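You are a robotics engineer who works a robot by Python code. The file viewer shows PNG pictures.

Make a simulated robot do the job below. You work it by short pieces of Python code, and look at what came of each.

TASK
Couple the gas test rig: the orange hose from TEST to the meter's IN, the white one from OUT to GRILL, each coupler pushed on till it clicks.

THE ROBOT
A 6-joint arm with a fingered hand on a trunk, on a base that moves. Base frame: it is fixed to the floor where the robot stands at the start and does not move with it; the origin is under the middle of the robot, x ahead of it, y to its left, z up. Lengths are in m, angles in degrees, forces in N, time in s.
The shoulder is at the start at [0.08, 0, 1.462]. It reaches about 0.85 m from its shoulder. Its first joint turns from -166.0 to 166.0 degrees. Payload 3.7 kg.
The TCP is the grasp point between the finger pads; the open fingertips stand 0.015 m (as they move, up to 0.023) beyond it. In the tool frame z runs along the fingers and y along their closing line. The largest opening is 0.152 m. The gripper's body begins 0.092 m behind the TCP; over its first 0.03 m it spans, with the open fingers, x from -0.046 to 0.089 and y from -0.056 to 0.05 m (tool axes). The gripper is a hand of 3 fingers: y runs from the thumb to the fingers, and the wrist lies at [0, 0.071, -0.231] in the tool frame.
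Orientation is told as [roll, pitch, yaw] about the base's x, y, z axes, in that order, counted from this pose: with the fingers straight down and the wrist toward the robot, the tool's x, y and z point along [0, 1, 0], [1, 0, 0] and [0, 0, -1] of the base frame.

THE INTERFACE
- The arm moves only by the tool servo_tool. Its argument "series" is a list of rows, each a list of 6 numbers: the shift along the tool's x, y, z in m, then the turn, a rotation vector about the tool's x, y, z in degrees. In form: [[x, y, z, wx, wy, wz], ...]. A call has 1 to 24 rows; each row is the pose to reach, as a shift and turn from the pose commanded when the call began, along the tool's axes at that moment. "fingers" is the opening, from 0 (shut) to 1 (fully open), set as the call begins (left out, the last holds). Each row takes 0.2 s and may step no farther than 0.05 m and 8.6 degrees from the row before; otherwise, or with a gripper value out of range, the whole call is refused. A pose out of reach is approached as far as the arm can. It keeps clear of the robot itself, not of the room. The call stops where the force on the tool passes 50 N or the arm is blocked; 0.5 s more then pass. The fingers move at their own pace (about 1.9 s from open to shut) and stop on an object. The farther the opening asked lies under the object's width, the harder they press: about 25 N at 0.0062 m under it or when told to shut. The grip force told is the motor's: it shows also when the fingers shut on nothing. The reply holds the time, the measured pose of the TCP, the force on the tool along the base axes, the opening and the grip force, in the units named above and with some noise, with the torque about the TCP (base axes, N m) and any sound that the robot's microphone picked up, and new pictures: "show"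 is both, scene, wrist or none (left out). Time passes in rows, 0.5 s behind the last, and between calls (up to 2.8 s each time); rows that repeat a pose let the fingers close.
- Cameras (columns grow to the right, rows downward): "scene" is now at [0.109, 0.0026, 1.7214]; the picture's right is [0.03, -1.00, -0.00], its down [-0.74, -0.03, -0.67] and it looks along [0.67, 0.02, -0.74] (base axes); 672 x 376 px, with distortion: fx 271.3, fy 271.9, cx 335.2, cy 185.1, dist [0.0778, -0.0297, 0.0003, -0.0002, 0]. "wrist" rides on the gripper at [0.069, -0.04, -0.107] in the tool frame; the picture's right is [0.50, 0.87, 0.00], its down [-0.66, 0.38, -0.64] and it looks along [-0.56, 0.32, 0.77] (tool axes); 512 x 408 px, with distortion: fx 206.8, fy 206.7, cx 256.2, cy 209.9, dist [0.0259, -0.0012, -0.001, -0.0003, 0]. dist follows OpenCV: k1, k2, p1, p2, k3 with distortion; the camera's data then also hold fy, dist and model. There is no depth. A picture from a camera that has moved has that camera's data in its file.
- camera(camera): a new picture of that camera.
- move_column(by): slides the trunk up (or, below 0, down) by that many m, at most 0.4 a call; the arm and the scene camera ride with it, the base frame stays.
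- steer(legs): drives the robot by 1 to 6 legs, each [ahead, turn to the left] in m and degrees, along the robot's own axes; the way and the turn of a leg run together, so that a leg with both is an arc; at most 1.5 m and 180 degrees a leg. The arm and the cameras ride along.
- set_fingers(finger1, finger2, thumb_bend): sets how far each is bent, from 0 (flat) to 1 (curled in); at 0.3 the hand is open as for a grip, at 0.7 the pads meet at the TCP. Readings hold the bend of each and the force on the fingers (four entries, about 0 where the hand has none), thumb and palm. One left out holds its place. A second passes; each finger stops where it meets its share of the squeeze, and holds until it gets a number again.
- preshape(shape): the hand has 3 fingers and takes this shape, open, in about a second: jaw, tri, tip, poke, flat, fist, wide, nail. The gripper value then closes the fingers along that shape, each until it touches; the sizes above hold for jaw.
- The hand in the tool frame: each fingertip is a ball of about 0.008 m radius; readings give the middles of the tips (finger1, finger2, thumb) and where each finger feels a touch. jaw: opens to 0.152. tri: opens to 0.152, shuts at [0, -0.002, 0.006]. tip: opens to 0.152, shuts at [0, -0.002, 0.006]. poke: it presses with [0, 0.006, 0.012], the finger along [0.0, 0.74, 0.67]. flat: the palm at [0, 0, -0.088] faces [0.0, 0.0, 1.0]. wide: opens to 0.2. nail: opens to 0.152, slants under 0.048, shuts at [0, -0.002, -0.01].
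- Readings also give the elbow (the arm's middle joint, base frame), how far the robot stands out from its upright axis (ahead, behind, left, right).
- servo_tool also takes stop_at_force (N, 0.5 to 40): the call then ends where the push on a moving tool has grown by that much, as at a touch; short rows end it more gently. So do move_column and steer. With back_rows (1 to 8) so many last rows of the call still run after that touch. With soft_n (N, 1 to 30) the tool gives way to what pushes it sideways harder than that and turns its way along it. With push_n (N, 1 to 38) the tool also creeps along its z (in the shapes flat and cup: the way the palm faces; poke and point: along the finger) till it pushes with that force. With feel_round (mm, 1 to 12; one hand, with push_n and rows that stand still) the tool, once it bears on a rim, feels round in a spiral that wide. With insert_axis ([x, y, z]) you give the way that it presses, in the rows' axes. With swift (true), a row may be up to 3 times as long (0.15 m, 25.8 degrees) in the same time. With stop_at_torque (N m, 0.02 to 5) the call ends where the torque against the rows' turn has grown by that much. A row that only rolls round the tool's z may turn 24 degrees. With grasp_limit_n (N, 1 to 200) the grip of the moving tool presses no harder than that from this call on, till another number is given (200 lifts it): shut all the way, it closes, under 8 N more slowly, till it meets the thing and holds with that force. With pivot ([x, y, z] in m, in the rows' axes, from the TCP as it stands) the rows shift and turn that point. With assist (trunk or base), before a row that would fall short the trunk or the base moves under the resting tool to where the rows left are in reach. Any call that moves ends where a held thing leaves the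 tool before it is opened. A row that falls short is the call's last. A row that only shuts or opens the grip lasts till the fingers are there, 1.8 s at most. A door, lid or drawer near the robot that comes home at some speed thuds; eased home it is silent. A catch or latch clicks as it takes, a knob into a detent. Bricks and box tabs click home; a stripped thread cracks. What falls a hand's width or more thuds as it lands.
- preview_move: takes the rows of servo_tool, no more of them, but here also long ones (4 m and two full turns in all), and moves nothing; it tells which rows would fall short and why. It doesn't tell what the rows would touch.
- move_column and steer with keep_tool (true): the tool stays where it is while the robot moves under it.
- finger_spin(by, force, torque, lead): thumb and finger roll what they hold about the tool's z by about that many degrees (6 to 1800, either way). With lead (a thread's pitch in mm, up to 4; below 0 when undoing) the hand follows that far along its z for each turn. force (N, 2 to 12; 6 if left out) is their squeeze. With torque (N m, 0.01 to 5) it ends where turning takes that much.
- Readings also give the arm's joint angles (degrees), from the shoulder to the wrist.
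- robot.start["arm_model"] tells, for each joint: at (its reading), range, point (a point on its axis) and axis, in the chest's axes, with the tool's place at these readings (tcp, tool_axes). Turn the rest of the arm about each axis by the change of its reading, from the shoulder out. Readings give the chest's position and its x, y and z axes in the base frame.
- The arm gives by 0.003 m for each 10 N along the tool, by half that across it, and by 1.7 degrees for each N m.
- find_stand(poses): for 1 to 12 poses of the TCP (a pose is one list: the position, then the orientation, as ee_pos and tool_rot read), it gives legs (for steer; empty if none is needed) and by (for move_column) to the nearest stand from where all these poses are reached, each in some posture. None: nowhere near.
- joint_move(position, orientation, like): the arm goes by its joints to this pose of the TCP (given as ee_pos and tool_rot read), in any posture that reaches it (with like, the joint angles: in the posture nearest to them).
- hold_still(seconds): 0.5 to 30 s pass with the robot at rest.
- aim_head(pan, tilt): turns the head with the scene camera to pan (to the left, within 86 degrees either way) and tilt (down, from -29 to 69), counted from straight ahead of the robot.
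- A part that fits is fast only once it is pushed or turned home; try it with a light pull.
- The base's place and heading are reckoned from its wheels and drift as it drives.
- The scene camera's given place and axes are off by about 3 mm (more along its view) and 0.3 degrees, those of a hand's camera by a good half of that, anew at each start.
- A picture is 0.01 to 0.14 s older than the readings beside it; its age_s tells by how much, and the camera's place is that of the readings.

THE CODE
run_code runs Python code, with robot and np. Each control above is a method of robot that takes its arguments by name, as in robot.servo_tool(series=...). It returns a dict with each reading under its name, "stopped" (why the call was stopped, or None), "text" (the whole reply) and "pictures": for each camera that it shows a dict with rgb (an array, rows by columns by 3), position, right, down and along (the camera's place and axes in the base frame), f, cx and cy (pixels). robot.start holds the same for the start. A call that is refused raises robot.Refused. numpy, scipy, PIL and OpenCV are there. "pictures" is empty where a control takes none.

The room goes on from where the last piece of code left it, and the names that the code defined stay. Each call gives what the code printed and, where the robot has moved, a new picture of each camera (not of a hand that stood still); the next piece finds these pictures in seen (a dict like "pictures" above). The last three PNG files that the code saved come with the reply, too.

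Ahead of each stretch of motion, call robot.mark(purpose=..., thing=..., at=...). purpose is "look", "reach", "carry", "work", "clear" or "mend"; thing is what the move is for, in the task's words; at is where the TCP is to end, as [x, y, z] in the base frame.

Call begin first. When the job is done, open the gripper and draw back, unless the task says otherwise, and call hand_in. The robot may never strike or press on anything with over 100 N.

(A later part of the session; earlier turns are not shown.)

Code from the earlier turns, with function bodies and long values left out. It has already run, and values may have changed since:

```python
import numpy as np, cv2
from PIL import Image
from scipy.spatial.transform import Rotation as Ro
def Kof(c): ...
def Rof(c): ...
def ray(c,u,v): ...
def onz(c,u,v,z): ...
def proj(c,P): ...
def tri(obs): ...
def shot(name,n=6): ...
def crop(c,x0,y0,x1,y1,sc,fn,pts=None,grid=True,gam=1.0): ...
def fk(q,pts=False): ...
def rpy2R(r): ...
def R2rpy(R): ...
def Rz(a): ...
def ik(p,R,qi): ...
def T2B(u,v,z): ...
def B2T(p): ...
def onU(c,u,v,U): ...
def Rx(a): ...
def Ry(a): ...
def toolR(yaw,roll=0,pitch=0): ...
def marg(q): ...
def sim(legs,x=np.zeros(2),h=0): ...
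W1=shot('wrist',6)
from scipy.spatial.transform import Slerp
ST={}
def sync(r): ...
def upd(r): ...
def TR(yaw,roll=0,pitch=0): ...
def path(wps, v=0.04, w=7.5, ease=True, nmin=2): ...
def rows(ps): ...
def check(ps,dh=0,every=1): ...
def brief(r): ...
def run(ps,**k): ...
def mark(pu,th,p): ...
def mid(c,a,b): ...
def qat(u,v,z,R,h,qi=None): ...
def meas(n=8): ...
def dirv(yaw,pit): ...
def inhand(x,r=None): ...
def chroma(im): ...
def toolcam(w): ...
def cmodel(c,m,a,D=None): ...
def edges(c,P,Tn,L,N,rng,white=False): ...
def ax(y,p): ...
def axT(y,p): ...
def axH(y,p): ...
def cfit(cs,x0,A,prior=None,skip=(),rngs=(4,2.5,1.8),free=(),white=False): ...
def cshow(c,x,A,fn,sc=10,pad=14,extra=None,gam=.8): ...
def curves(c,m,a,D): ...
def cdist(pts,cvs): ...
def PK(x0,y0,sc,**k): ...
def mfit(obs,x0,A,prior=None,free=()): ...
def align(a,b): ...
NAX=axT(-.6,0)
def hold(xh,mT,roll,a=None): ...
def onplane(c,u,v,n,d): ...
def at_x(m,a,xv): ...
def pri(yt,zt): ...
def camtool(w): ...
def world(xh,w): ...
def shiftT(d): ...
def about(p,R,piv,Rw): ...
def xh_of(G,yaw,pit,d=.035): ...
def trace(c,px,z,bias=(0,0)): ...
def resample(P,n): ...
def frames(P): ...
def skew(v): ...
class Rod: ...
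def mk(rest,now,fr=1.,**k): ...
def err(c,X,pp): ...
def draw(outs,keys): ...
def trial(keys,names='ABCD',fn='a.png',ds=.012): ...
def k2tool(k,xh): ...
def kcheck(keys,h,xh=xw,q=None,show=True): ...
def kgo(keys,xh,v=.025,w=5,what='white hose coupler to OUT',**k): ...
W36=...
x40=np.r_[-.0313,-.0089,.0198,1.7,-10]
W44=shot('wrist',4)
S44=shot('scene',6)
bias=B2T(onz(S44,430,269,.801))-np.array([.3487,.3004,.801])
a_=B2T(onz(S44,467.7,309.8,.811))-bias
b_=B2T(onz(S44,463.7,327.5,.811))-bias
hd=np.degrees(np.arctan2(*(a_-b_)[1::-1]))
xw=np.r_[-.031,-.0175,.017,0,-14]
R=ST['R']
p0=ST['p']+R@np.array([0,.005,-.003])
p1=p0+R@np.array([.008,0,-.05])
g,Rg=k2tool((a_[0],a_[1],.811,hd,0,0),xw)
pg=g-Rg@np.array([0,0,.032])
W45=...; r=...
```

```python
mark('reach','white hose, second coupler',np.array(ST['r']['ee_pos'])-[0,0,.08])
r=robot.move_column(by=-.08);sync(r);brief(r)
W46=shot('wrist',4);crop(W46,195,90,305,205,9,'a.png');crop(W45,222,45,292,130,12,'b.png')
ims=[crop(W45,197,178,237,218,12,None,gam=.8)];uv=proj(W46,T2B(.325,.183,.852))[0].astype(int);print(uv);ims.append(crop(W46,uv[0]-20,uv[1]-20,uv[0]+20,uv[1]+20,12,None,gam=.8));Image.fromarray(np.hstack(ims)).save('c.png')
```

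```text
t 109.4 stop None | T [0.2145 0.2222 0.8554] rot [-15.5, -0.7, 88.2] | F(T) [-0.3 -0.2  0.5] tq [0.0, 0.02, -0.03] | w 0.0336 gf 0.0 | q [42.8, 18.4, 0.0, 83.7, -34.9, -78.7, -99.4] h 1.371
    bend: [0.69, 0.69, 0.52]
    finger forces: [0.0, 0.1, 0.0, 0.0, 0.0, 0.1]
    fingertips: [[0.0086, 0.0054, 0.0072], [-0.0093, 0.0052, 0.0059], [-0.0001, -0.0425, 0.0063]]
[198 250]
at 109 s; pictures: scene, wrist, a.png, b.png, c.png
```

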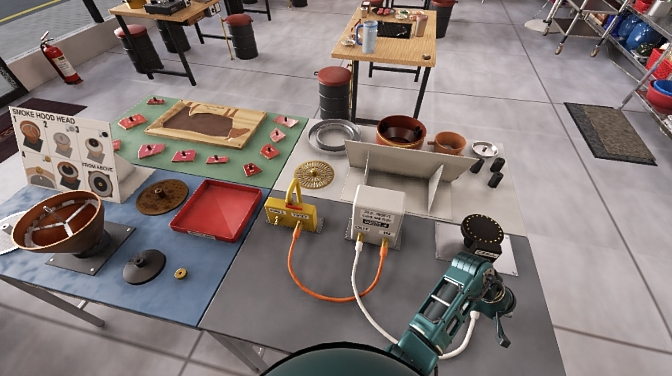

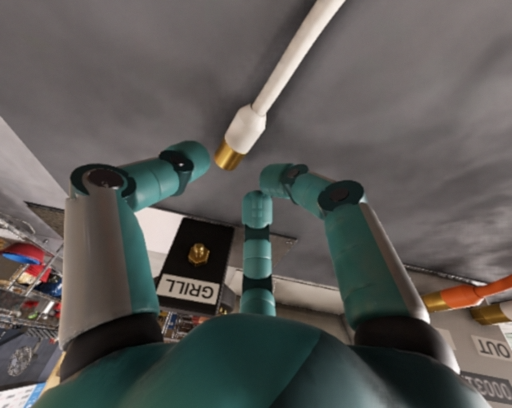

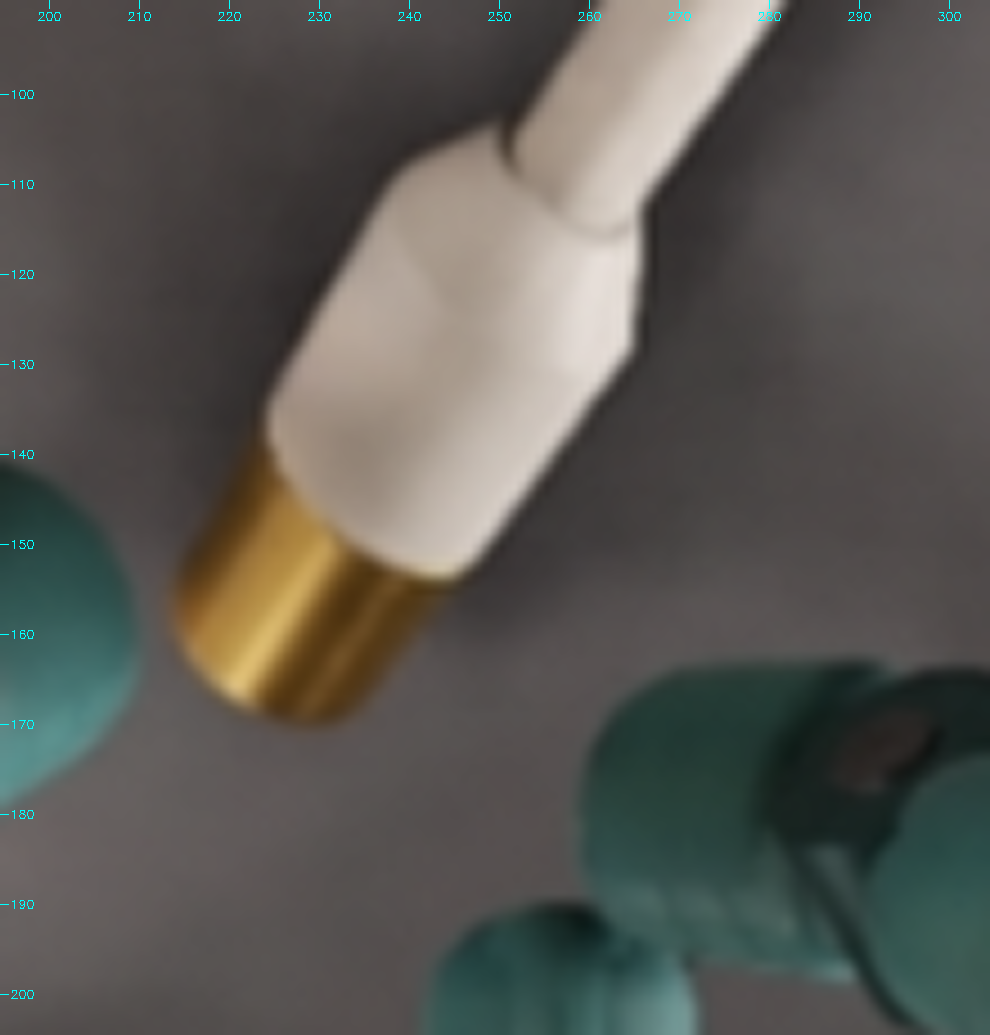

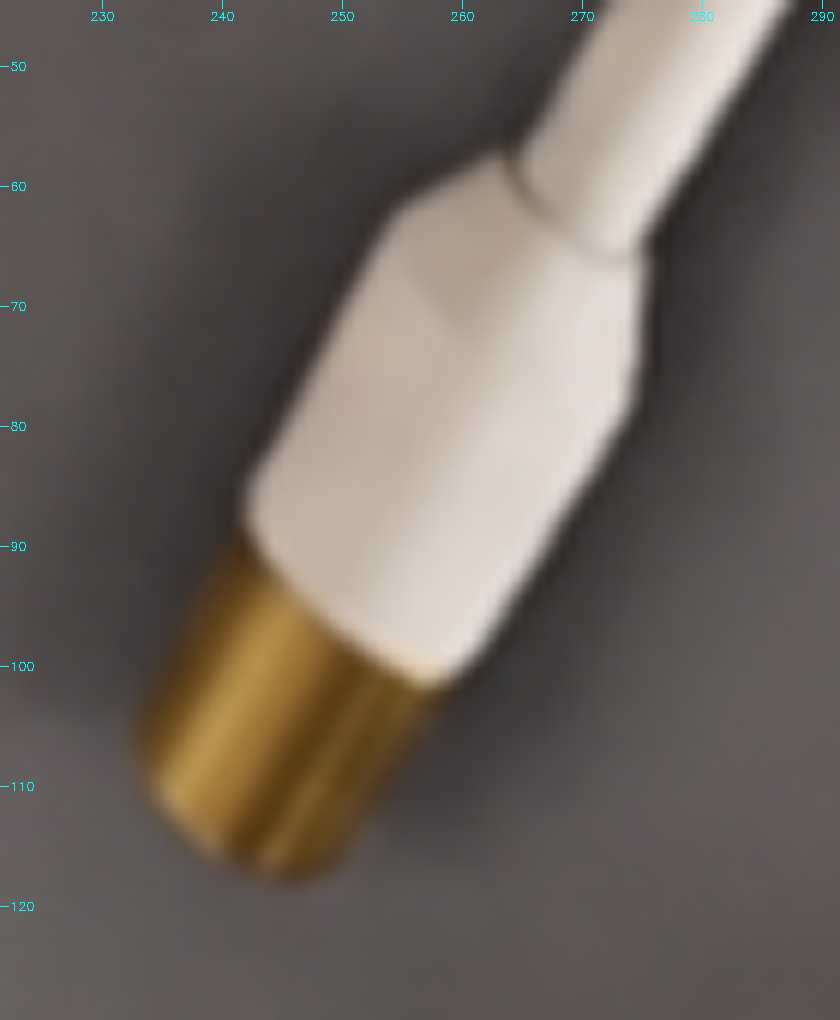

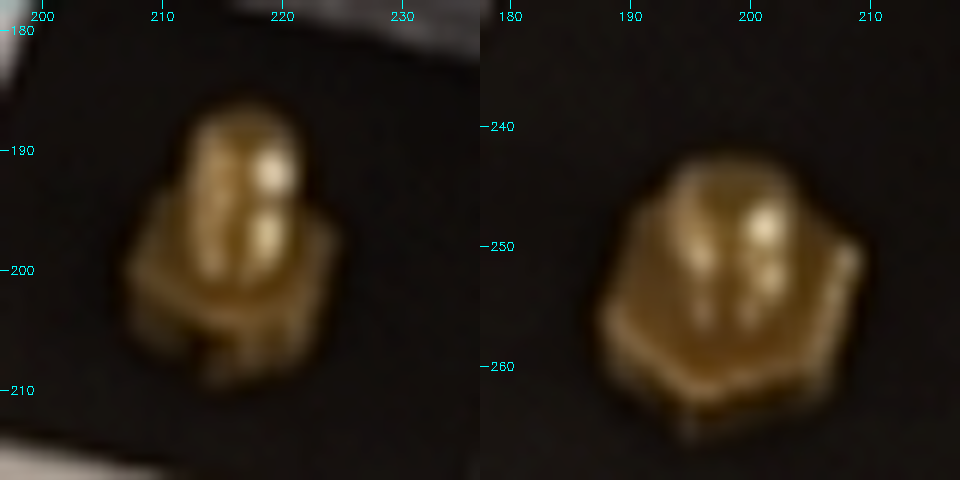

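```python
k46=PK(195,90,9,m=[(172,600),(188,655),(235,705),(295,727),(345,718)],j=[(268,420),(285,480),(335,535),(395,570),(450,578)],r=[(505,140),(518,180),(560,220),(605,238),(635,225)],b=[(385,200),(330,295),(278,390),(620,368),(550,460),(480,555)],s=[(245,455),(215,520),(185,570),(430,615),(395,665),(365,700)])
k45=PK(222,45,12,m=[(135,750),(160,810),(215,860),(280,885),(325,875)],j=[(245,510),(270,570),(325,630),(390,675),(440,686)],r=[(505,160),(525,205),(575,248),(625,260)],b=[(385,225),(320,350),(255,475),(620,425),(550,540),(480,655)],s=[(225,550),(185,630),(148,705),(425,730),(385,795),(350,850)])
x0=np.r_[T2B(*a_),hd,0]
mfit([(W46,k46)],x0,axT);mfit([(W45,k45),(W46,k46)],x0,axT)
xo=mfit([(W46,k46)],x0,axT,prior=lambda m,a:[(m[2]-.8095)*3000,a[2]*200])
p,e=tri([(W45,216.9,190.8),(W46,198.5,247.7),(W36,477,131.3),(W1,204.6,290)]);print('ball',B2T(p),e)
m=B2T(xo[:3])
g,Rg=k2tool((m[0],m[1],.8098,xo[3],0,0),np.r_[-.031,-.0148,.0185,0,-14]);print(B2T(g),B2T(camtool(W46)[0]))
```

```text
mouth [0.2344 0.193  0.8062] yaw -19.1 pitch 0.2 [] rms 0.30
mouth [0.2362 0.193  0.8049] yaw -19.3 pitch 1.5 [] rms 0.56
mouth [0.2322 0.1934 0.8093] yaw -18.8 pitch -0.0 [] rms 0.54
ball [0.3178 0.1832 0.8521] [0.0012 0.0005 0.0001 0.0013]
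[0.2042 0.2185 0.8203] [0.2138 0.2225 0.855 ]
at 109 s; pictures: none, as the robot has not moved
```

```python
ST['p'],ST['R']=camtool(W46)
g,Rg=k2tool((.2328,.1933,.8094,-19,0,0),np.r_[-.031,-.0148,.0185,0,-14])
pa=g+Rg@np.array([0,.003,-.022])
ps=[(ST['p']+(pa-ST['p'])*k,Slerp([0,1],Ro.from_matrix([ST['R'],Rg]))(k).as_matrix()) for k in(.2,.6,1.)]+[(g+Rg@np.array(d),Rg) for d in[(0,.003,-.015),(0,.003,-.009),(0,.0025,-.004),(0,0,0)]]
mark('reach','white hose, second coupler',g)
r=run(ps,stop_at_force=4)
if not r['stopped']:
    r=robot.set_fingers(thumb_bend=.72);upd(r);brief(r)
W47=shot('wrist',4);crop(W47,185,135,285,240,10,'a.png')
```

```text
t 111.6 stop None | T [0.2049 0.2179 0.8196] rot [-14.1, 0.2, 86.0] | F(T) [-0.3 -0.6  0. ] tq [-0.02, 0.0, -0.02] | w 0.0336 gf 0.2 | q [42.9, 18.6, 0.0, 75.7, -37.6, -74.5, -93.9] h 1.371
    bend: [0.69, 0.69, 0.52]
    finger forces: [0.0, 0.0, 0.0, 0.0, 0.0, 0.0]
    fingertips: [[0.0086, 0.0054, 0.0072], [-0.0093, 0.0052, 0.0059], [-0.0001, -0.0425, 0.0063]]
    joints allow a turn about the tool's z of: [280.0, -60.0]
t 112.9 stop None | T [0.2049 0.2181 0.8199] rot [-14.2, 0.3, 86.0] | F(T) [ 1.2 -1.   0.4] tq [-0.02, 0.0, -0.01] | w 0.0181 gf 15.7 | q [42.9, 18.6, 0.0, 75.8, -37.7, -74.6, -93.9] h 1.371
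    mean force: [-0.14, -0.39, 0.43]
    bend: [0.68, 0.69, 0.66]
    finger forces: [9.2, 6.5, 0.1, 0.0, 16.8, 0.0]
    fingertips: [[0.0093, 0.0062, 0.0066], [-0.0098, 0.0057, 0.0062], [-0.0005, -0.0255, 0.0106]]
    touch: [[0.0096, 0.0002, 0.0061], [-0.0099, -0.0005, 0.0091], [0.0014, -0.0217, 0.0113]]
at 113 s; pictures: scene, wrist, a.png
```

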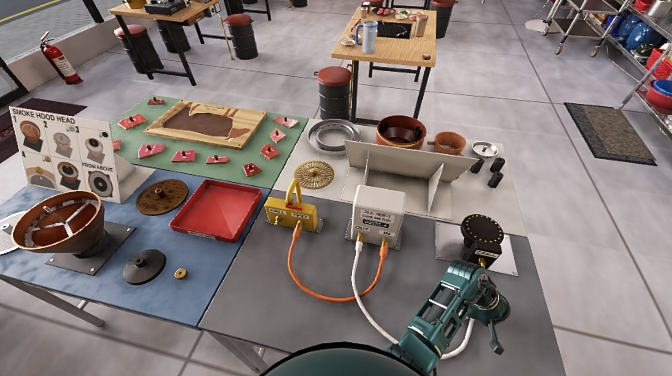

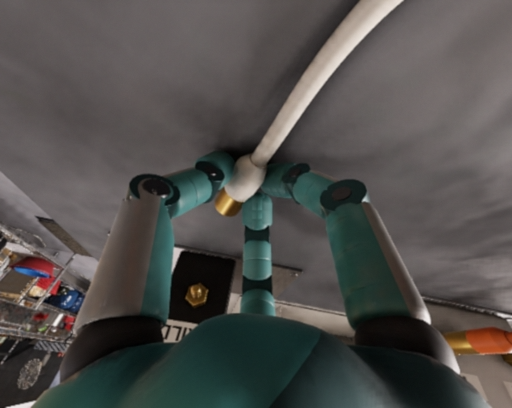

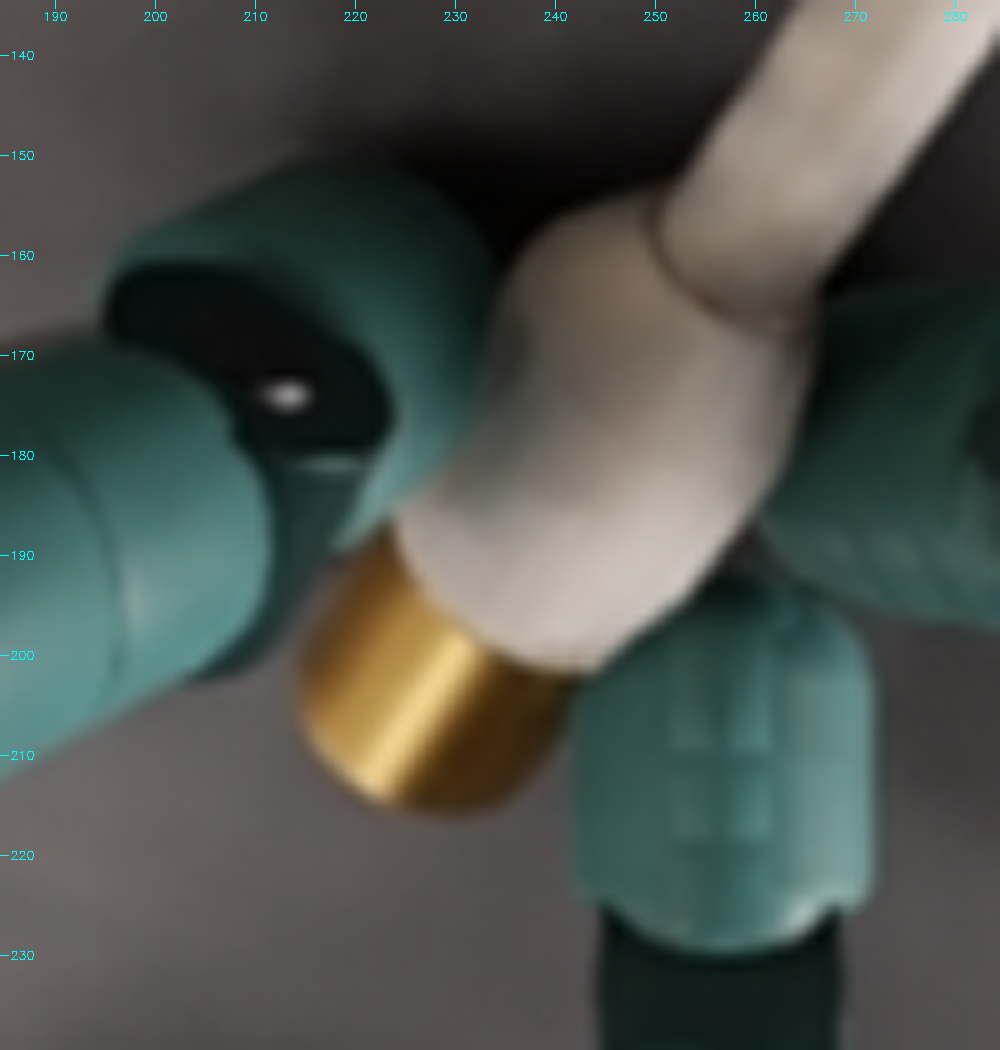

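```python
xw=np.r_[-.0305,-.0097,.0185,1,-14]
ST['p'],ST['R']=camtool(W47)
p,R=hold(xw,(.291,.1832,.853),3)
Rm=Slerp([0,1],Ro.from_matrix([ST['R'],R]))(.3).as_matrix()
ps=path([(ST['p']+shiftT([.008,-.003,.028]),Rm),(p,R)],v=.015,w=4);check(ps,every=3)
print(qat(*B2T(p+NAX*.072),R,1.371,ST['r']['joint angles']))
mark('carry','white hose coupler to GRILL',p)
r=run(ps)
W48=shot('wrist',4);crop(W48,185,135,285,250,10,'a.png',gam=.8)
```

```text
0 [0.206 0.218 0.828] [ 43.  18.   0.  78. -37. -75. -96.] 
3 [0.223 0.211 0.856] [  44.   20.    0.   81.  -34.  -73. -106.] 
6 [0.257 0.194 0.863] [  44.   26.    0.   73.  -32.  -66. -112.] 
(array([ 39.4624,  40.4873,   0.    ,  45.8829, -37.718 , -58.9483, -99.9426]), np.float64(1.0230821351249617e-11))
t 114.8 stop None | T [0.2577 0.1958 0.8626] rot [-14.1, 2.8, 103.5] | F(T) [-0.6  0.4 -0.4] tq [0.02, -0.07, -0.08] | w 0.0181 gf 16.3 | q [43.8, 25.7, 0.0, 72.8, -31.7, -66.5, -112.1] h 1.371
    bend: [0.68, 0.69, 0.66]
    finger forces: [11.0, 5.5, 0.0, 0.0, 15.6, 0.1]
    fingertips: [[0.0093, 0.0062, 0.0066], [-0.0093, 0.0058, 0.0052], [-0.0005, -0.0255, 0.0106]]
    touch: [[0.011, 0.0001, 0.006], [-0.01, 0.0001, 0.0073], [-0.0001, -0.0195, 0.011]]
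    joints allow a turn about the tool's z of: [100.0, -40.0]
at 115 s; pictures: scene, wrist, a.png
```

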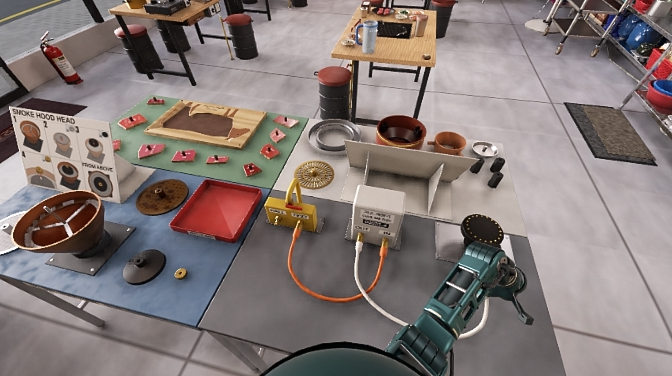

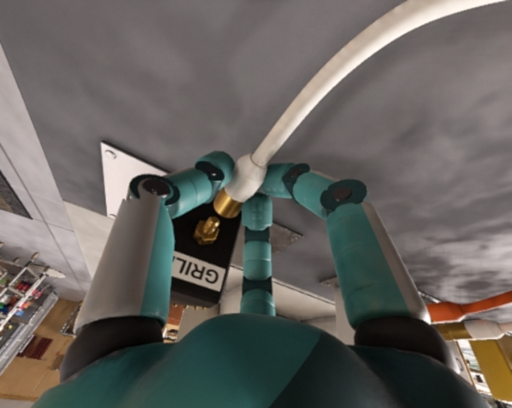

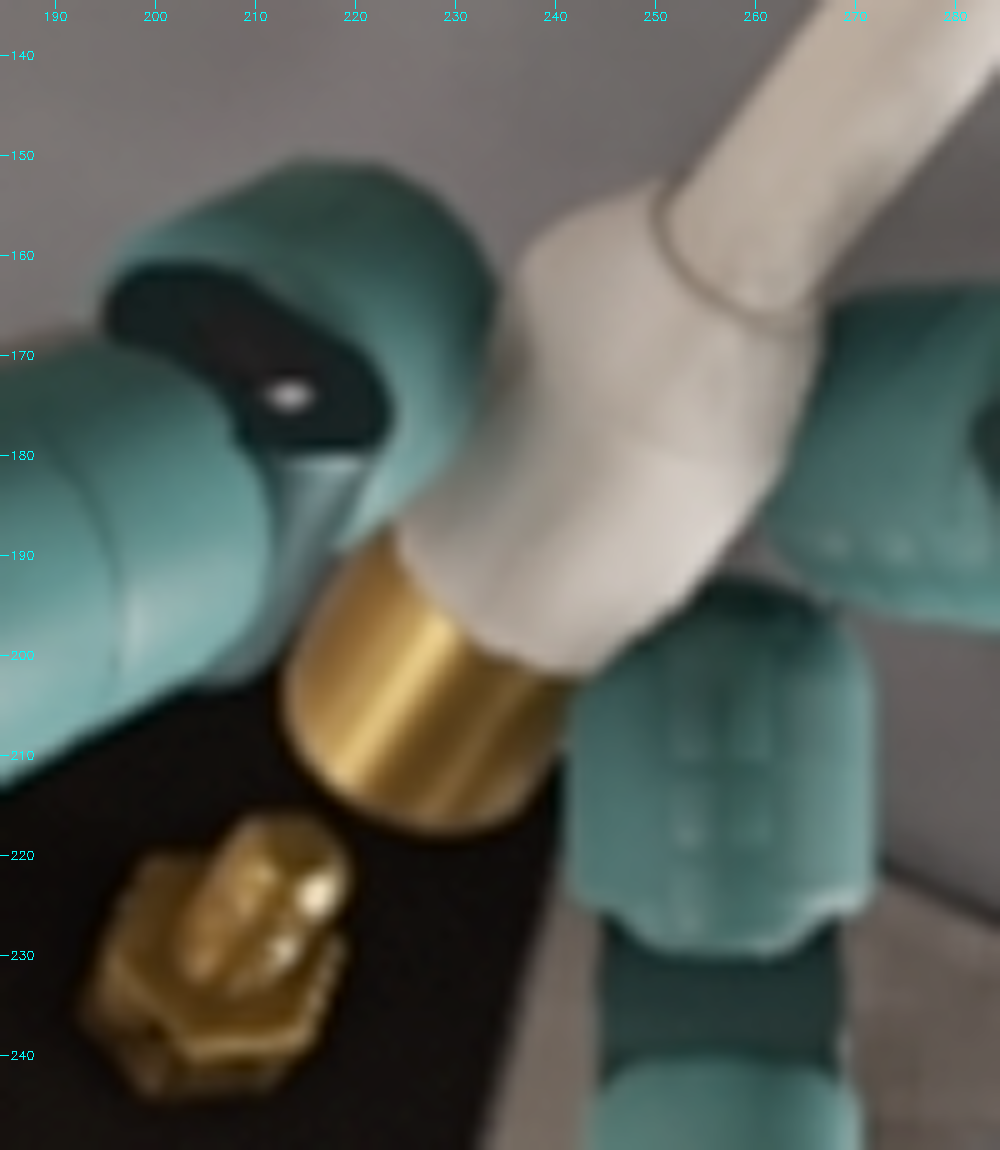

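```python
k48=PK(185,135,10,m=[(290,690),(308,752),(362,805),(435,828),(500,815)],j=[(397,535),(420,580),(470,635),(535,668),(585,673)],r=[(662,200),(670,250),(715,300),(770,325),(800,322)],b=[(750,525),(700,580),(645,630),(520,265)],s=[(355,555),(320,610),(558,745),(530,785)])
x48=mfit([(toolcam(W48),k48)],xw,axH);print(world(x48,W48))
x48b=mfit([(toolcam(W48),k48)],xw,axH,prior=pri(-.010,.0105));print(world(x48b,W48))
p,e=tri([(W45,216.9,190.8),(W46,198.5,247.7),(W36,477,131.3),(W1,204.6,290),(W48,212.9,222.3)]);print('ball',B2T(p),e)
print([B2T(onplane(W48,212.9,222.3,NAX,NAX@T2B(U,.18,.85))) for U in(.317,.319,.321)])
```

```text
mouth [-0.0316 -0.0098  0.0199] yaw 0.9 pitch -12.6 [] rms 0.34
(array([0.293 , 0.1854, 0.8517]), array([-0.4594,  1.3491]))
mouth [-0.0304 -0.01    0.0188] yaw 1.1 pitch -13.5 [] rms 0.53
(array([0.2915, 0.1852, 0.8525]), array([-0.3184,  0.4073]))
ball [0.3179 0.1835 0.8526] [0.0008 0.0007 0.0004 0.0017 0.0016]
[array([0.317 , 0.1835, 0.855 ]), array([0.319 , 0.1837, 0.8538]), array([0.321 , 0.184 , 0.8525])]
at 115 s; pictures: none, as the robot has not moved
```

```python
x48=(x48+x48b)/2;m,ang=world(x48,W48)
ST['p'],ST['R']=camtool(W48);R=ST['R']
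p1=ST['p']+shiftT(np.array([.308,.1836,.8531])-m);p2=p1+NAX*.018
ps=[(ST['p']+(p1-ST['p'])*k/4,R) for k in range(1,5)]+[(p1+(p2-p1)*k/4,R) for k in range(1,5)]
mark('work','white hose coupler onto GRILL',p2)
r=run(ps,stop_at_force=6)
W49=shot('wrist',4);crop(W49,185,135,285,250,9,'a.png',gam=.8);print(world(x48,W49))
if not r['stopped']:
    r=robot.set_fingers(finger1=.69,finger2=.69,thumb_bend=.75);upd(r);brief(r)
    W50=shot('wrist',4);crop(W50,185,135,285,250,9,'b.png',gam=.8)
```

```text
t 116.9 stop None | T [0.2892 0.1925 0.8629] rot [-13.9, 2.7, 103.4] | F(T) [-4.6  2.3 -0.8] tq [0.01, 0.0, -0.04] | w 0.0182 gf 16.0 | q [41.8, 31.8, 0.0, 62.3, -33.9, -64.1, -107.6] h 1.3703
    bend: [0.68, 0.69, 0.66]
    finger forces: [9.5, 8.5, 0.1, 0.0, 15.6, 0.0]
    fingertips: [[0.0093, 0.0062, 0.0066], [-0.0093, 0.0058, 0.0052], [-0.0005, -0.0255, 0.0106]]
    touch: [[0.0096, -0.0003, 0.006], [-0.0101, -0.0008, 0.0104], [-0.0004, -0.0195, 0.0114]]
    joints allow a turn about the tool's z of: [60.0, -40.0]
(array([0.3242, 0.1816, 0.8515]), array([-0.5766,  0.7635]))
t 117.9 stop None | T [0.2896 0.1909 0.8639] rot [-14.0, 2.7, 103.4] | F(T) [-2.9  1.4  0.5] tq [0.02, -0.01, -0.04] | w 0.0179 gf 22.4 | q [41.9, 31.8, 0.0, 62.5, -33.8, -64.1, -107.7] h 1.3714
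    mean force: [-4.58, 0.75, -0.06]
    bend: [0.68, 0.68, 0.66]
    finger forces: [11.8, 12.3, 0.0, 0.0, 21.9, 0.1]
    fingertips: [[0.0101, 0.0061, 0.0066], [-0.0097, 0.0047, 0.0071], [-0.0005, -0.0255, 0.0106]]
    touch: [[0.01, 0.0003, 0.0071], [-0.0096, 0.0, 0.0082], [-0.0002, -0.0201, 0.011]]
at 118 s; pictures: scene, wrist, a.png, b.png
```

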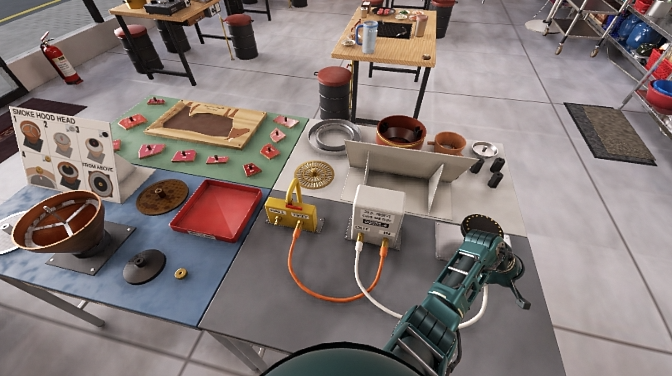

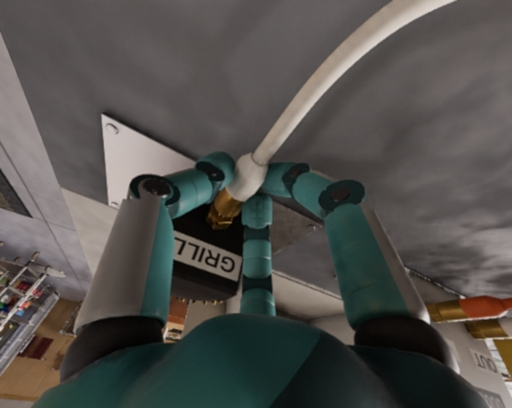

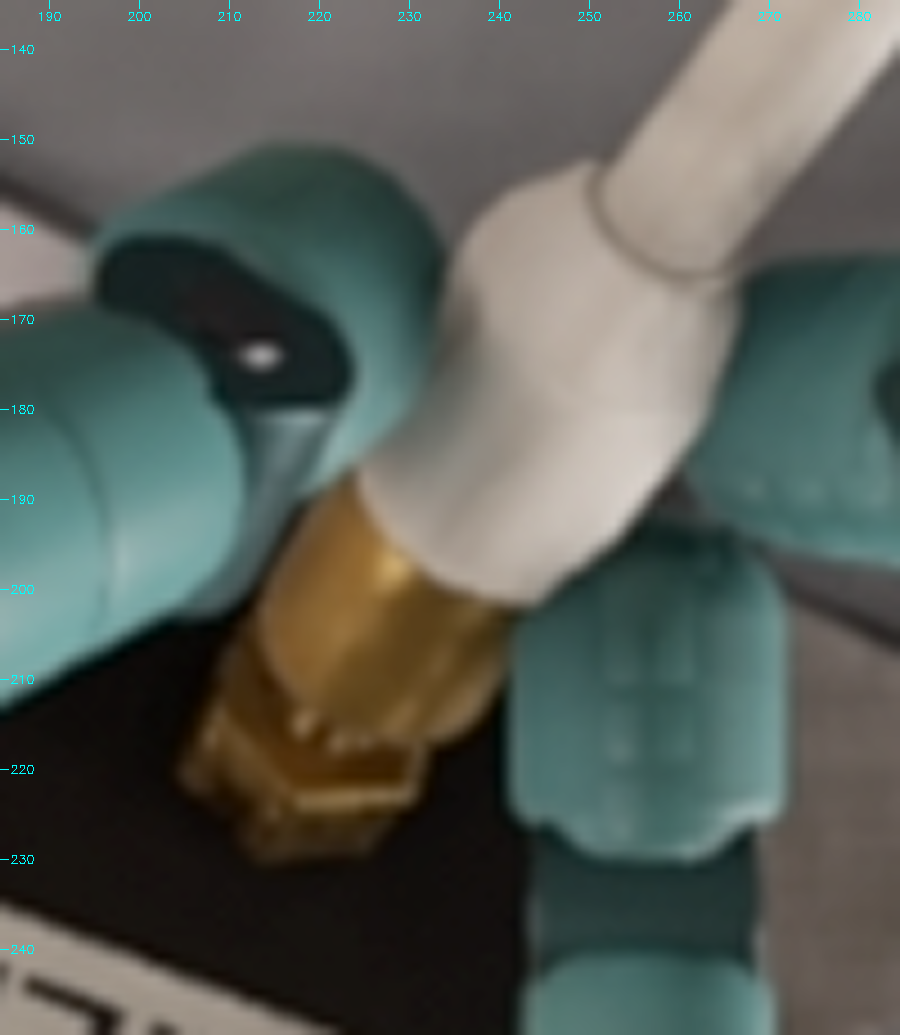

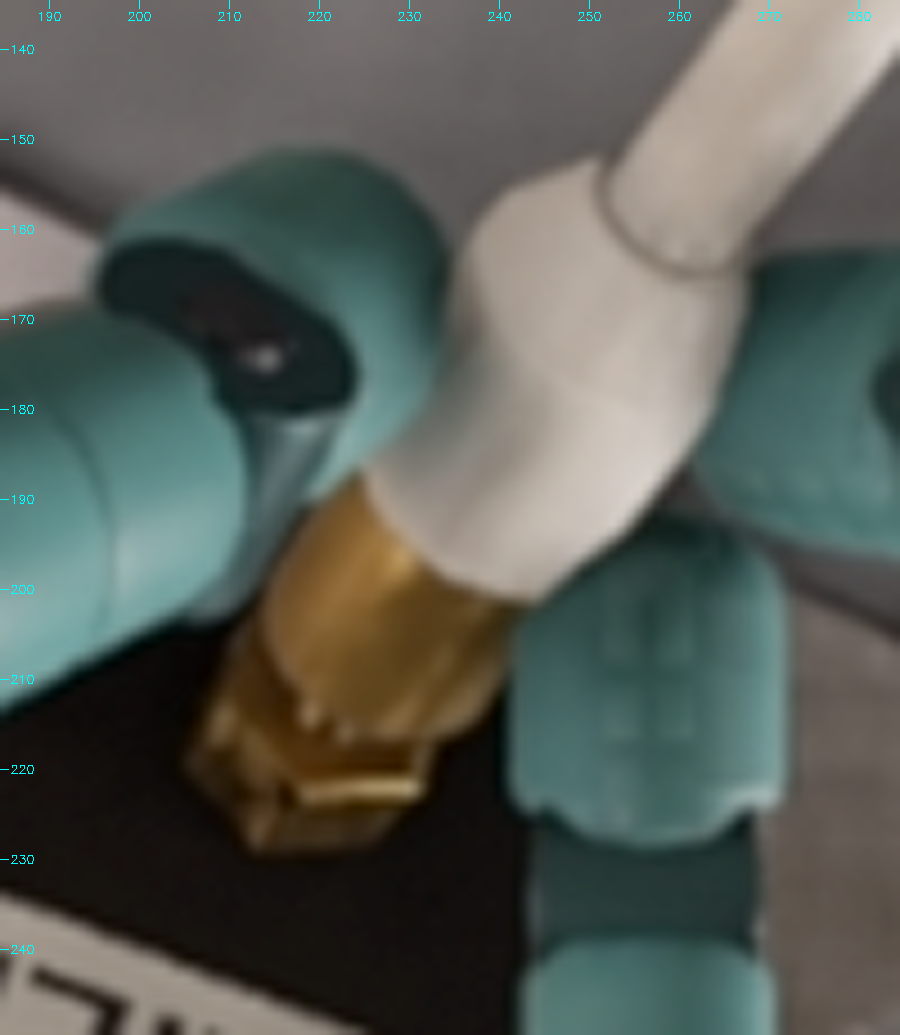

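```python
ia=[float(v) for v in ST['R'].T@NAX]
mark('work','white hose coupler onto GRILL',ST['p']+NAX*.011)
r=run([(ST['p'],ST['R'])]*10,push_n=29,insert_axis=ia)
print(r['text'])
w=shot('wrist')
print(world(x48,w))
```

```text
t 120.3 stop None | T [0.3029 0.1945 0.8639] rot [-12.3, 2.7, 103.0] | F(T) [-28.8   4.9   6.2] tq [-0.08, 0.22, -0.22] | w 0.0181 gf 27.9 | q [40.3, 37.3, 0.0, 51.9, -36.6, -62.5, -103.7] h 1.3712
    mean force: [-19.84, -1.09, 3.62]
    bend: [0.68, 0.7, 0.65]
    finger forces: [8.3, 22.2, 0.0, 0.0, 24.5, 0.0]
    fingertips: [[0.01, 0.0057, 0.0079], [-0.0079, 0.0052, 0.006], [-0.0003, -0.0251, 0.0105]]
    touch: [[0.0103, -0.0005, 0.0071], [-0.0074, -0.0004, 0.0093], [-0.0001, -0.0203, 0.0104]]
    joints allow a turn about the tool's z of: [30.0, -50.0]
    heard: snap
time: 120.3
ee_pos: [0.9007, 0.0178, 0.8639]
tool_rot: [-12.3, 2.7, 103.0]
wrist_force: [-29.1, -2.7, 6.2]
mean force: [-19.84, -1.09, 3.62]
wrist_torque: [-0.08, 0.22, -0.22]
grip_width: 0.0181
grasp_force: 27.9
shape: fingers
bend: [0.68, 0.7, 0.65]
finger forces: [8.3, 22.2, 0.0, 0.0, 24.5, 0.0]
fingertips: [[0.01, 0.0057, 0.0079], [-0.0079, 0.0052, 0.006], [-0.0003, -0.0251, 0.0105]]
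touch: [[0.0103, -0.0005, 0.0071], [-0.0074, -0.0004, 0.0093], [-0.0001, -0.0203, 0.0104]]
joint angles: [40.3, 37.3, 0.0, 51.9, -36.6, -62.5, -103.7]
elbow: [0.5883, 0.1505, 1.1191]
joints allow a turn about the tool's z of: [30.0, -50.0]
trunk travel left (down, up): [-0.732, 0.108]
robot x, y, heading: [0.2877, 0.174, 26.1]
stands out: [0.53, 0.268, 0.304, 0.47]
chest position: [0.2812, 0.1708, 1.3712]
chest axes: [[0.8984, 0.4391, 0.0053], [-0.439, 0.8985, -0.0024], [-0.0059, -0.0002, 1.0]]
head pan, tilt: [2.0, 47.7]
heard: snap
(array([0.3377, 0.1819, 0.8518]), array([-1.0574, -0.7596]))
at 120 s; pictures: scene, wrist
```

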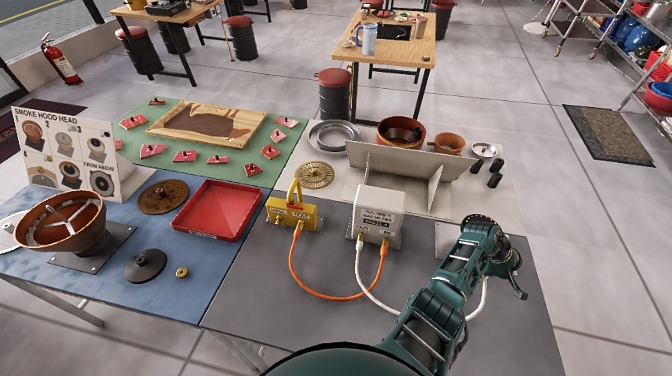

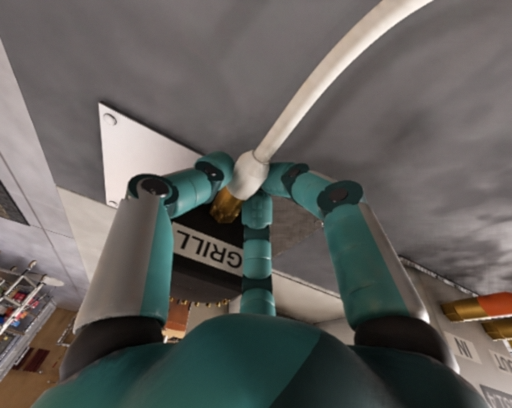

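```python
p0=ST['p'].copy()
mark('work','white hose coupler on GRILL (light pull check)',T2B(0.288,0.191,0.864))
r=run([(p0-NAX*.0046*k,ST['R']) for k in range(1,6)])
w=shot('wrist')
print(world(x48,w))
```

```text
t 121.8 stop None | T [0.301  0.1929 0.8632] rot [-14.4, 2.8, 103.7] | F(T) [ 2.8  2.1 -0.5] tq [0.03, -0.09, -0.04] | w 0.0181 gf 22.3 | q [41.4, 33.5, 0.0, 59.4, -34.4, -62.7, -106.2] h 1.3708
    bend: [0.68, 0.68, 0.65]
    finger forces: [13.3, 11.3, 0.0, 0.0, 20.9, 0.0]
    fingertips: [[0.0106, 0.0058, 0.0058], [-0.0105, 0.0048, 0.0065], [-0.0003, -0.0251, 0.0105]]
    touch: [[0.0103, 0.0006, 0.0065], [-0.0092, -0.0003, 0.0094], [-0.0006, -0.0203, 0.0102]]
    joints allow a turn about the tool's z of: [50.0, -50.0]
(array([0.3355, 0.1831, 0.8515]), array([-0.36  ,  1.3279]))
at 122 s; pictures: scene, wrist
```

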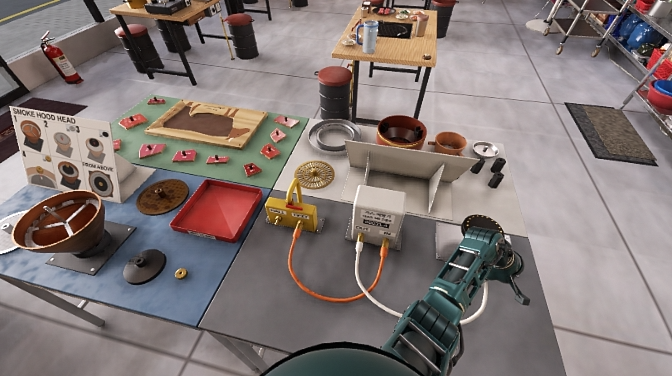

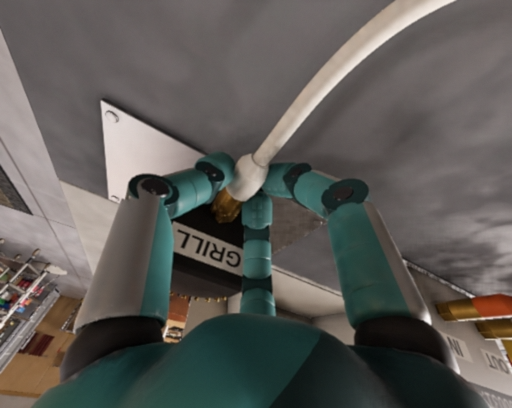

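```python
p0=ST['p'].copy()
r=run([(p0-NAX*.002*k,ST['R']) for k in range(1,3)])
w=shot('wrist')
print(world(x48,w))
print(camtool(w)[0], r['ee_pos'])
crop(w,170,120,330,260,5,'g.png')
```

```text
t 122.4 stop None | T [0.3005 0.1928 0.8632] rot [-14.7, 2.8, 103.6] | F(T) [8.6 2.5 0.3] tq [0.06, -0.17, 0.03] | w 0.0177 gf 22.3 | q [41.5, 32.9, 0.0, 60.5, -34.1, -62.8, -106.5] h 1.3715
    bend: [0.68, 0.68, 0.65]
    finger forces: [14.2, 10.1, 0.0, 0.1, 20.8, 0.1]
    fingertips: [[0.0094, 0.0059, 0.0063], [-0.01, 0.0061, 0.0066], [-0.0003, -0.0251, 0.0105]]
    touch: [[0.01, 0.0013, 0.006], [-0.0093, -0.0004, 0.0093], [-0.0002, -0.02, 0.0108]]
    joints allow a turn about the tool's z of: [50.0, -50.0]
(array([0.3359, 0.1823, 0.8531]), array([-0.2362,  1.5779]))
[0.8993 0.0165 0.8634] [0.8988, 0.0156, 0.8632]
at 122 s; pictures: scene, wrist, g.png
```

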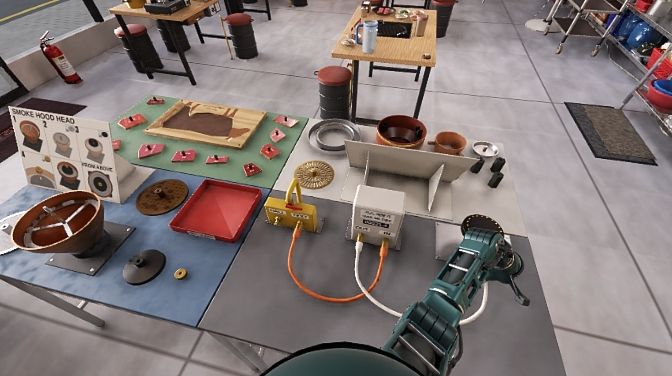

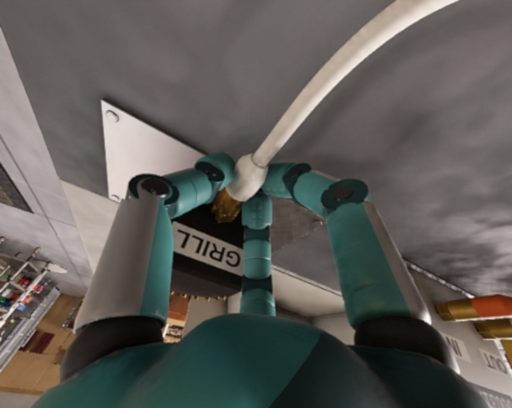

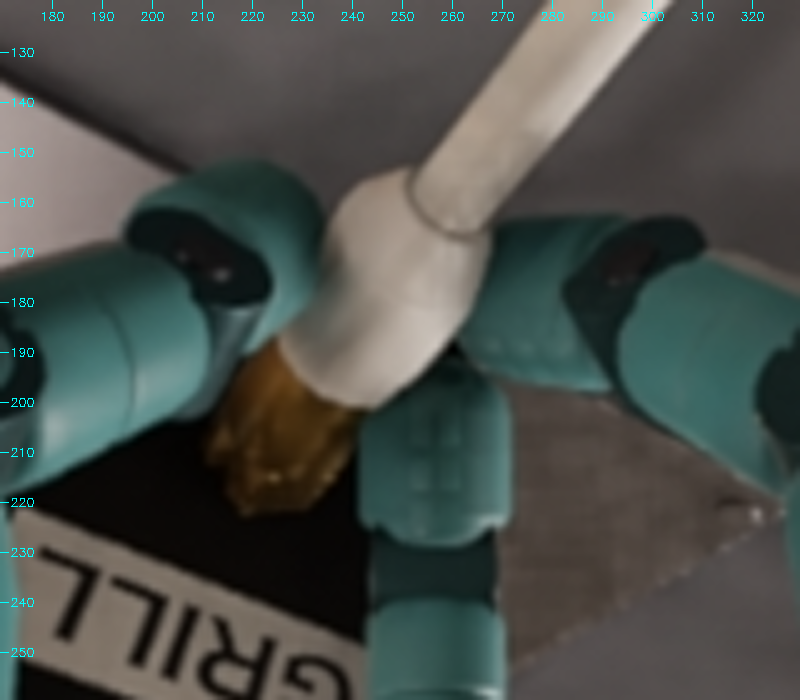

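```python
mark('clear','white hose coupler on GRILL',T2B(0.17,0.2,0.98))
r=robot.set_fingers(thumb_bend=.52)
upd(r); brief(r)
w=shot('wrist')
ST['p'],ST['R']=camtool(w)
print(B2T(ST['p']), ST['R'])
```

```text
t 123.4 stop None | T [0.2954 0.195  0.8614] rot [-14.1, 2.6, 103.5] | F(T) [2.2 4.4 0. ] tq [0.04, 0.0, 0.01] | w 0.0411 gf 2.6 | q [41.6, 32.7, 0.0, 60.8, -33.9, -63.3, -107.0] h 1.3709
    mean force: [2.7, 5.13, -0.07]
    bend: [0.69, 0.7, 0.5]
    finger forces: [2.5, 2.9, 0.1, 0.1, 0.0, 0.0]
    fingertips: [[0.0079, 0.005, 0.0055], [-0.0083, 0.0055, 0.0049], [-0.0006, -0.0499, 0.0075]]
    touch: [[0.0061, -0.0017, 0.0058], [-0.0078, -0.0024, 0.0064], -]
[0.296  0.1947 0.8628] [[-0.9402 -0.235   0.2465]
 [-0.2388  0.971   0.0145]
 [-0.2427 -0.0452 -0.969 ]]
at 123 s; pictures: scene, wrist
```

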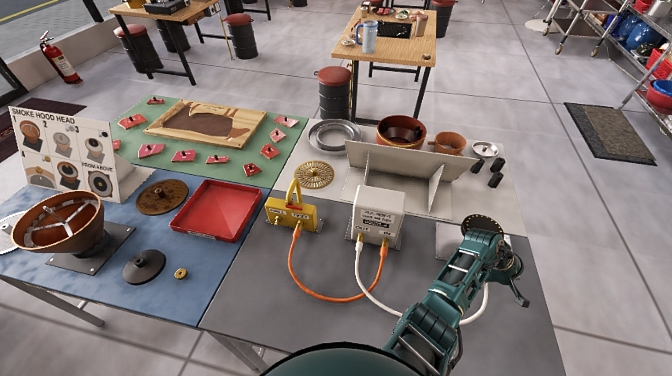

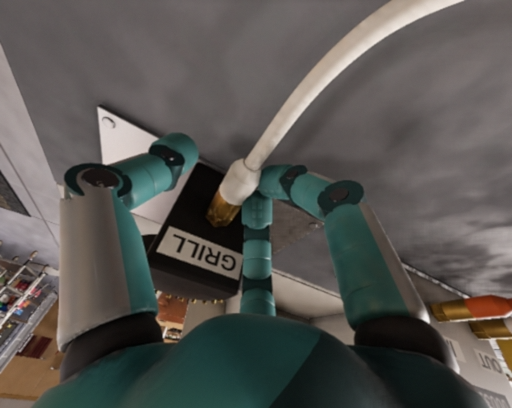

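```python
p0,R0=ST['p'].copy(),ST['R'].copy()
a=p0+R0@np.array([0,.009,-.001])
b=p0+R0@np.array([.004,.011,-.02])
c=p0+R0@np.array([.012,.011,-.06])
d=T2B(0.20,0.19,0.97)
ps=[(p0+R0@np.array([0,.005,0]),R0),(a,R0),(b,R0),(c,R0)]
sv=dict(ST); ST['p']=c
ps+=path([(d,R0)],v=.04,ease=False)
ST['p']=p0
check(ps)
r=run(ps)
```

```text
0 [0.296 0.2   0.863] [  41.   32.    0.   62.  -34.  -64. -107.] 
1 [0.296 0.204 0.863] [  41.   31.    0.   63.  -34.  -65. -107.] 
2 [0.288 0.207 0.881] [  41.   30.    0.   70.  -33.  -69. -110.] 
3 [0.27  0.209 0.918] [  42.   27.    0.   82.  -31.  -77. -116.] 
4 [0.247 0.202 0.935] [  44.   25.    0.   89.  -29.  -80. -121.] 
5 [0.223 0.196 0.953] [  46.   24.    0.   96.  -27.  -84. -125.] 
6 [0.2  0.19 0.97] [  49.   23.    0.  102.  -26.  -87. -129.] 
t 124.4 stop stopped in row 4: the held thing left the tool; the commanded pose is now the measured one | T [0.2947 0.1986 0.8649] rot [-14.0, 2.7, 103.5] | F(T) [-0.6 -0.4 -0.5] tq [-0.03, -0.03, -0.01] | w 0.0351 gf 0.1 | q [41.0, 31.7, 0.0, 62.9, -34.1, -64.6, -107.1] h 1.3698
    bend: [0.69, 0.69, 0.52]
    finger forces: [0.1, 0.0, 0.0, 0.1, 0.1, 0.0]
    fingertips: [[0.0098, 0.0054, 0.0069], [-0.0091, 0.0053, 0.0065], [0.0003, -0.0441, 0.0066]]
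    joints allow a turn about the tool's z of: [60.0, -50.0]
    stopped in row 4: the held thing left the tool; the commanded pose is now the measured one
at 124 s; pictures: scene, wrist
```

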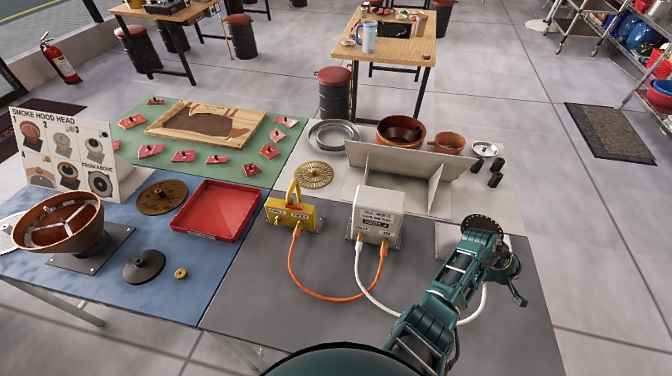

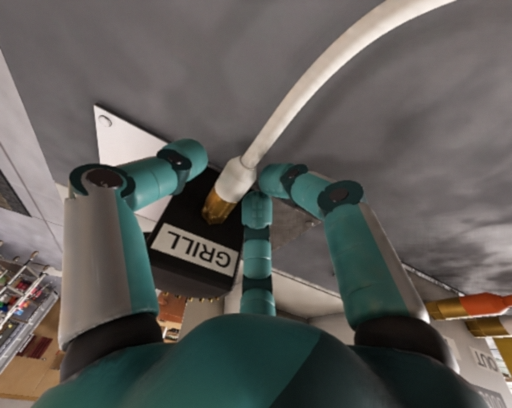

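```python
p0,R0=ST['p'].copy(),ST['R'].copy()
b=p0+R0@np.array([.004,.002,-.02])
c=p0+R0@np.array([.012,.002,-.058])
d=T2B(0.235,0.195,0.95)
ps=[(b,R0),(c,R0),(d,R0)]
print([np.linalg.norm(x) for x in (b-p0,c-b,d-c)])
r=run(ps)
if not r['stopped']:
    e=T2B(0.16,0.19,1.0)
    ps=path([(e,R0)],v=.025,ease=True)
    check(ps)
    r=run(ps,fingers=1.0)
```

```text
[np.float64(0.02049390153191923), np.float64(0.03883297567789513), np.float64(0.060851140845607936)]
Traceback (most recent call last):
  File "code103", line 7, in <module>
    r=run(ps)
  File "code10", line 41, in run
    r=robot.servo_tool(series=rows(ps),**k)
Refused: row 3 steps farther than a row can; nothing moved
at 124 s; pictures: scene, wrist
```

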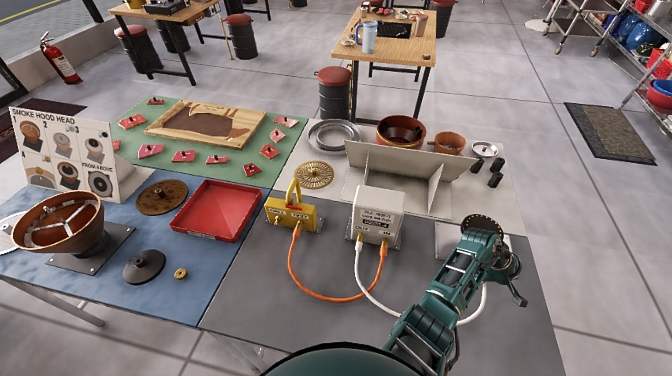

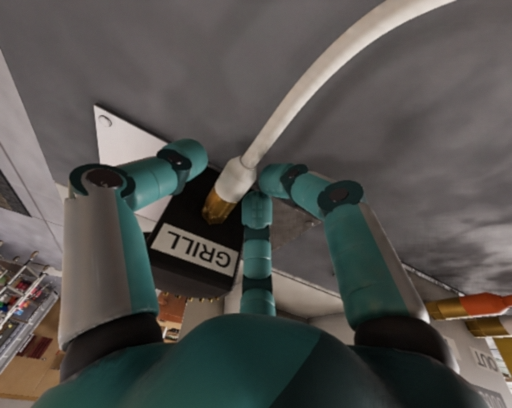

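```python
p0,R0=ST['p'].copy(),ST['R'].copy()
b=p0+R0@np.array([.004,.002,-.02])
c=p0+R0@np.array([.012,.002,-.058])
d=T2B(0.25,0.195,0.945)
e=T2B(0.17,0.18,1.0)
print([np.linalg.norm(x) for x in (b-p0,c-b,d-c)])
ps=[(b,R0),(c,R0),(d,R0)]
check(ps+[(e,R0)])
r=run(ps)
if not r['stopped']:
    ps=path([(e,R0)],v=.025,ease=True)
    r=run(ps,fingers=1.0)
```

```text
[np.float64(0.02049390153191923), np.float64(0.03883297567789513), np.float64(0.046857399932830474)]
0 [0.289 0.19  0.883] [  37.   22.    0.   71.  -16.  -32. -172.] ERR 0.1814
1 [0.283 0.175 0.918] [  40.   23.    0.   80.   -9.  -44. -172.] ERR 0.1905
2 [0.25  0.195 0.945] [  44.   21.    0.   97.    4.  -65. -172.] ERR 0.1917
3 [0.17 0.18 1.  ] [  66.   30.    0.  113.   40. -103. -172.] ERR 0.1934
t 125.6 stop None | T [0.2938 0.2253 0.9532] rot [-14.0, 2.8, 103.5] | F(T) [0.1 0.2 0.3] tq [0.0, -0.01, 0.02] | w 0.0334 gf 0.1 | q [38.2, 31.4, 0.0, 82.9, -32.4, -82.7, -116.0] h 1.3717
    bend: [0.69, 0.69, 0.52]
    finger forces: [0.0, 0.1, 0.0, 0.0, 0.0, 0.0]
    fingertips: [[0.0091, 0.0043, 0.0063], [-0.0091, 0.0053, 0.0065], [-0.0006, -0.0433, 0.0063]]
    joints allow a turn about the tool's z of: [70.0, -50.0]
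t 127.2 stop None | T [0.2911 0.2923 1.0247] rot [-14.0, 2.8, 103.6] | F(T) [0.8 0.1 0.2] tq [0.0, 0.03, 0.02] | w 0.1516 gf 0.1 | q [30.4, 31.9, 0.0, 99.1, -36.7, -100.1, -120.0] h 1.3717
    bend: [0.29, 0.3, 0.3]
    finger forces: [0.0, 0.0, 0.0, 0.0, 0.0, 0.1]
    fingertips: [[0.0739, 0.0415, 0.0068], [-0.0729, 0.042, 0.0068], [-0.0001, -0.0853, 0.0068]]
    joints allow a turn about the tool's z of: [20.0, -50.0]
at 127 s; pictures: scene, wrist
```

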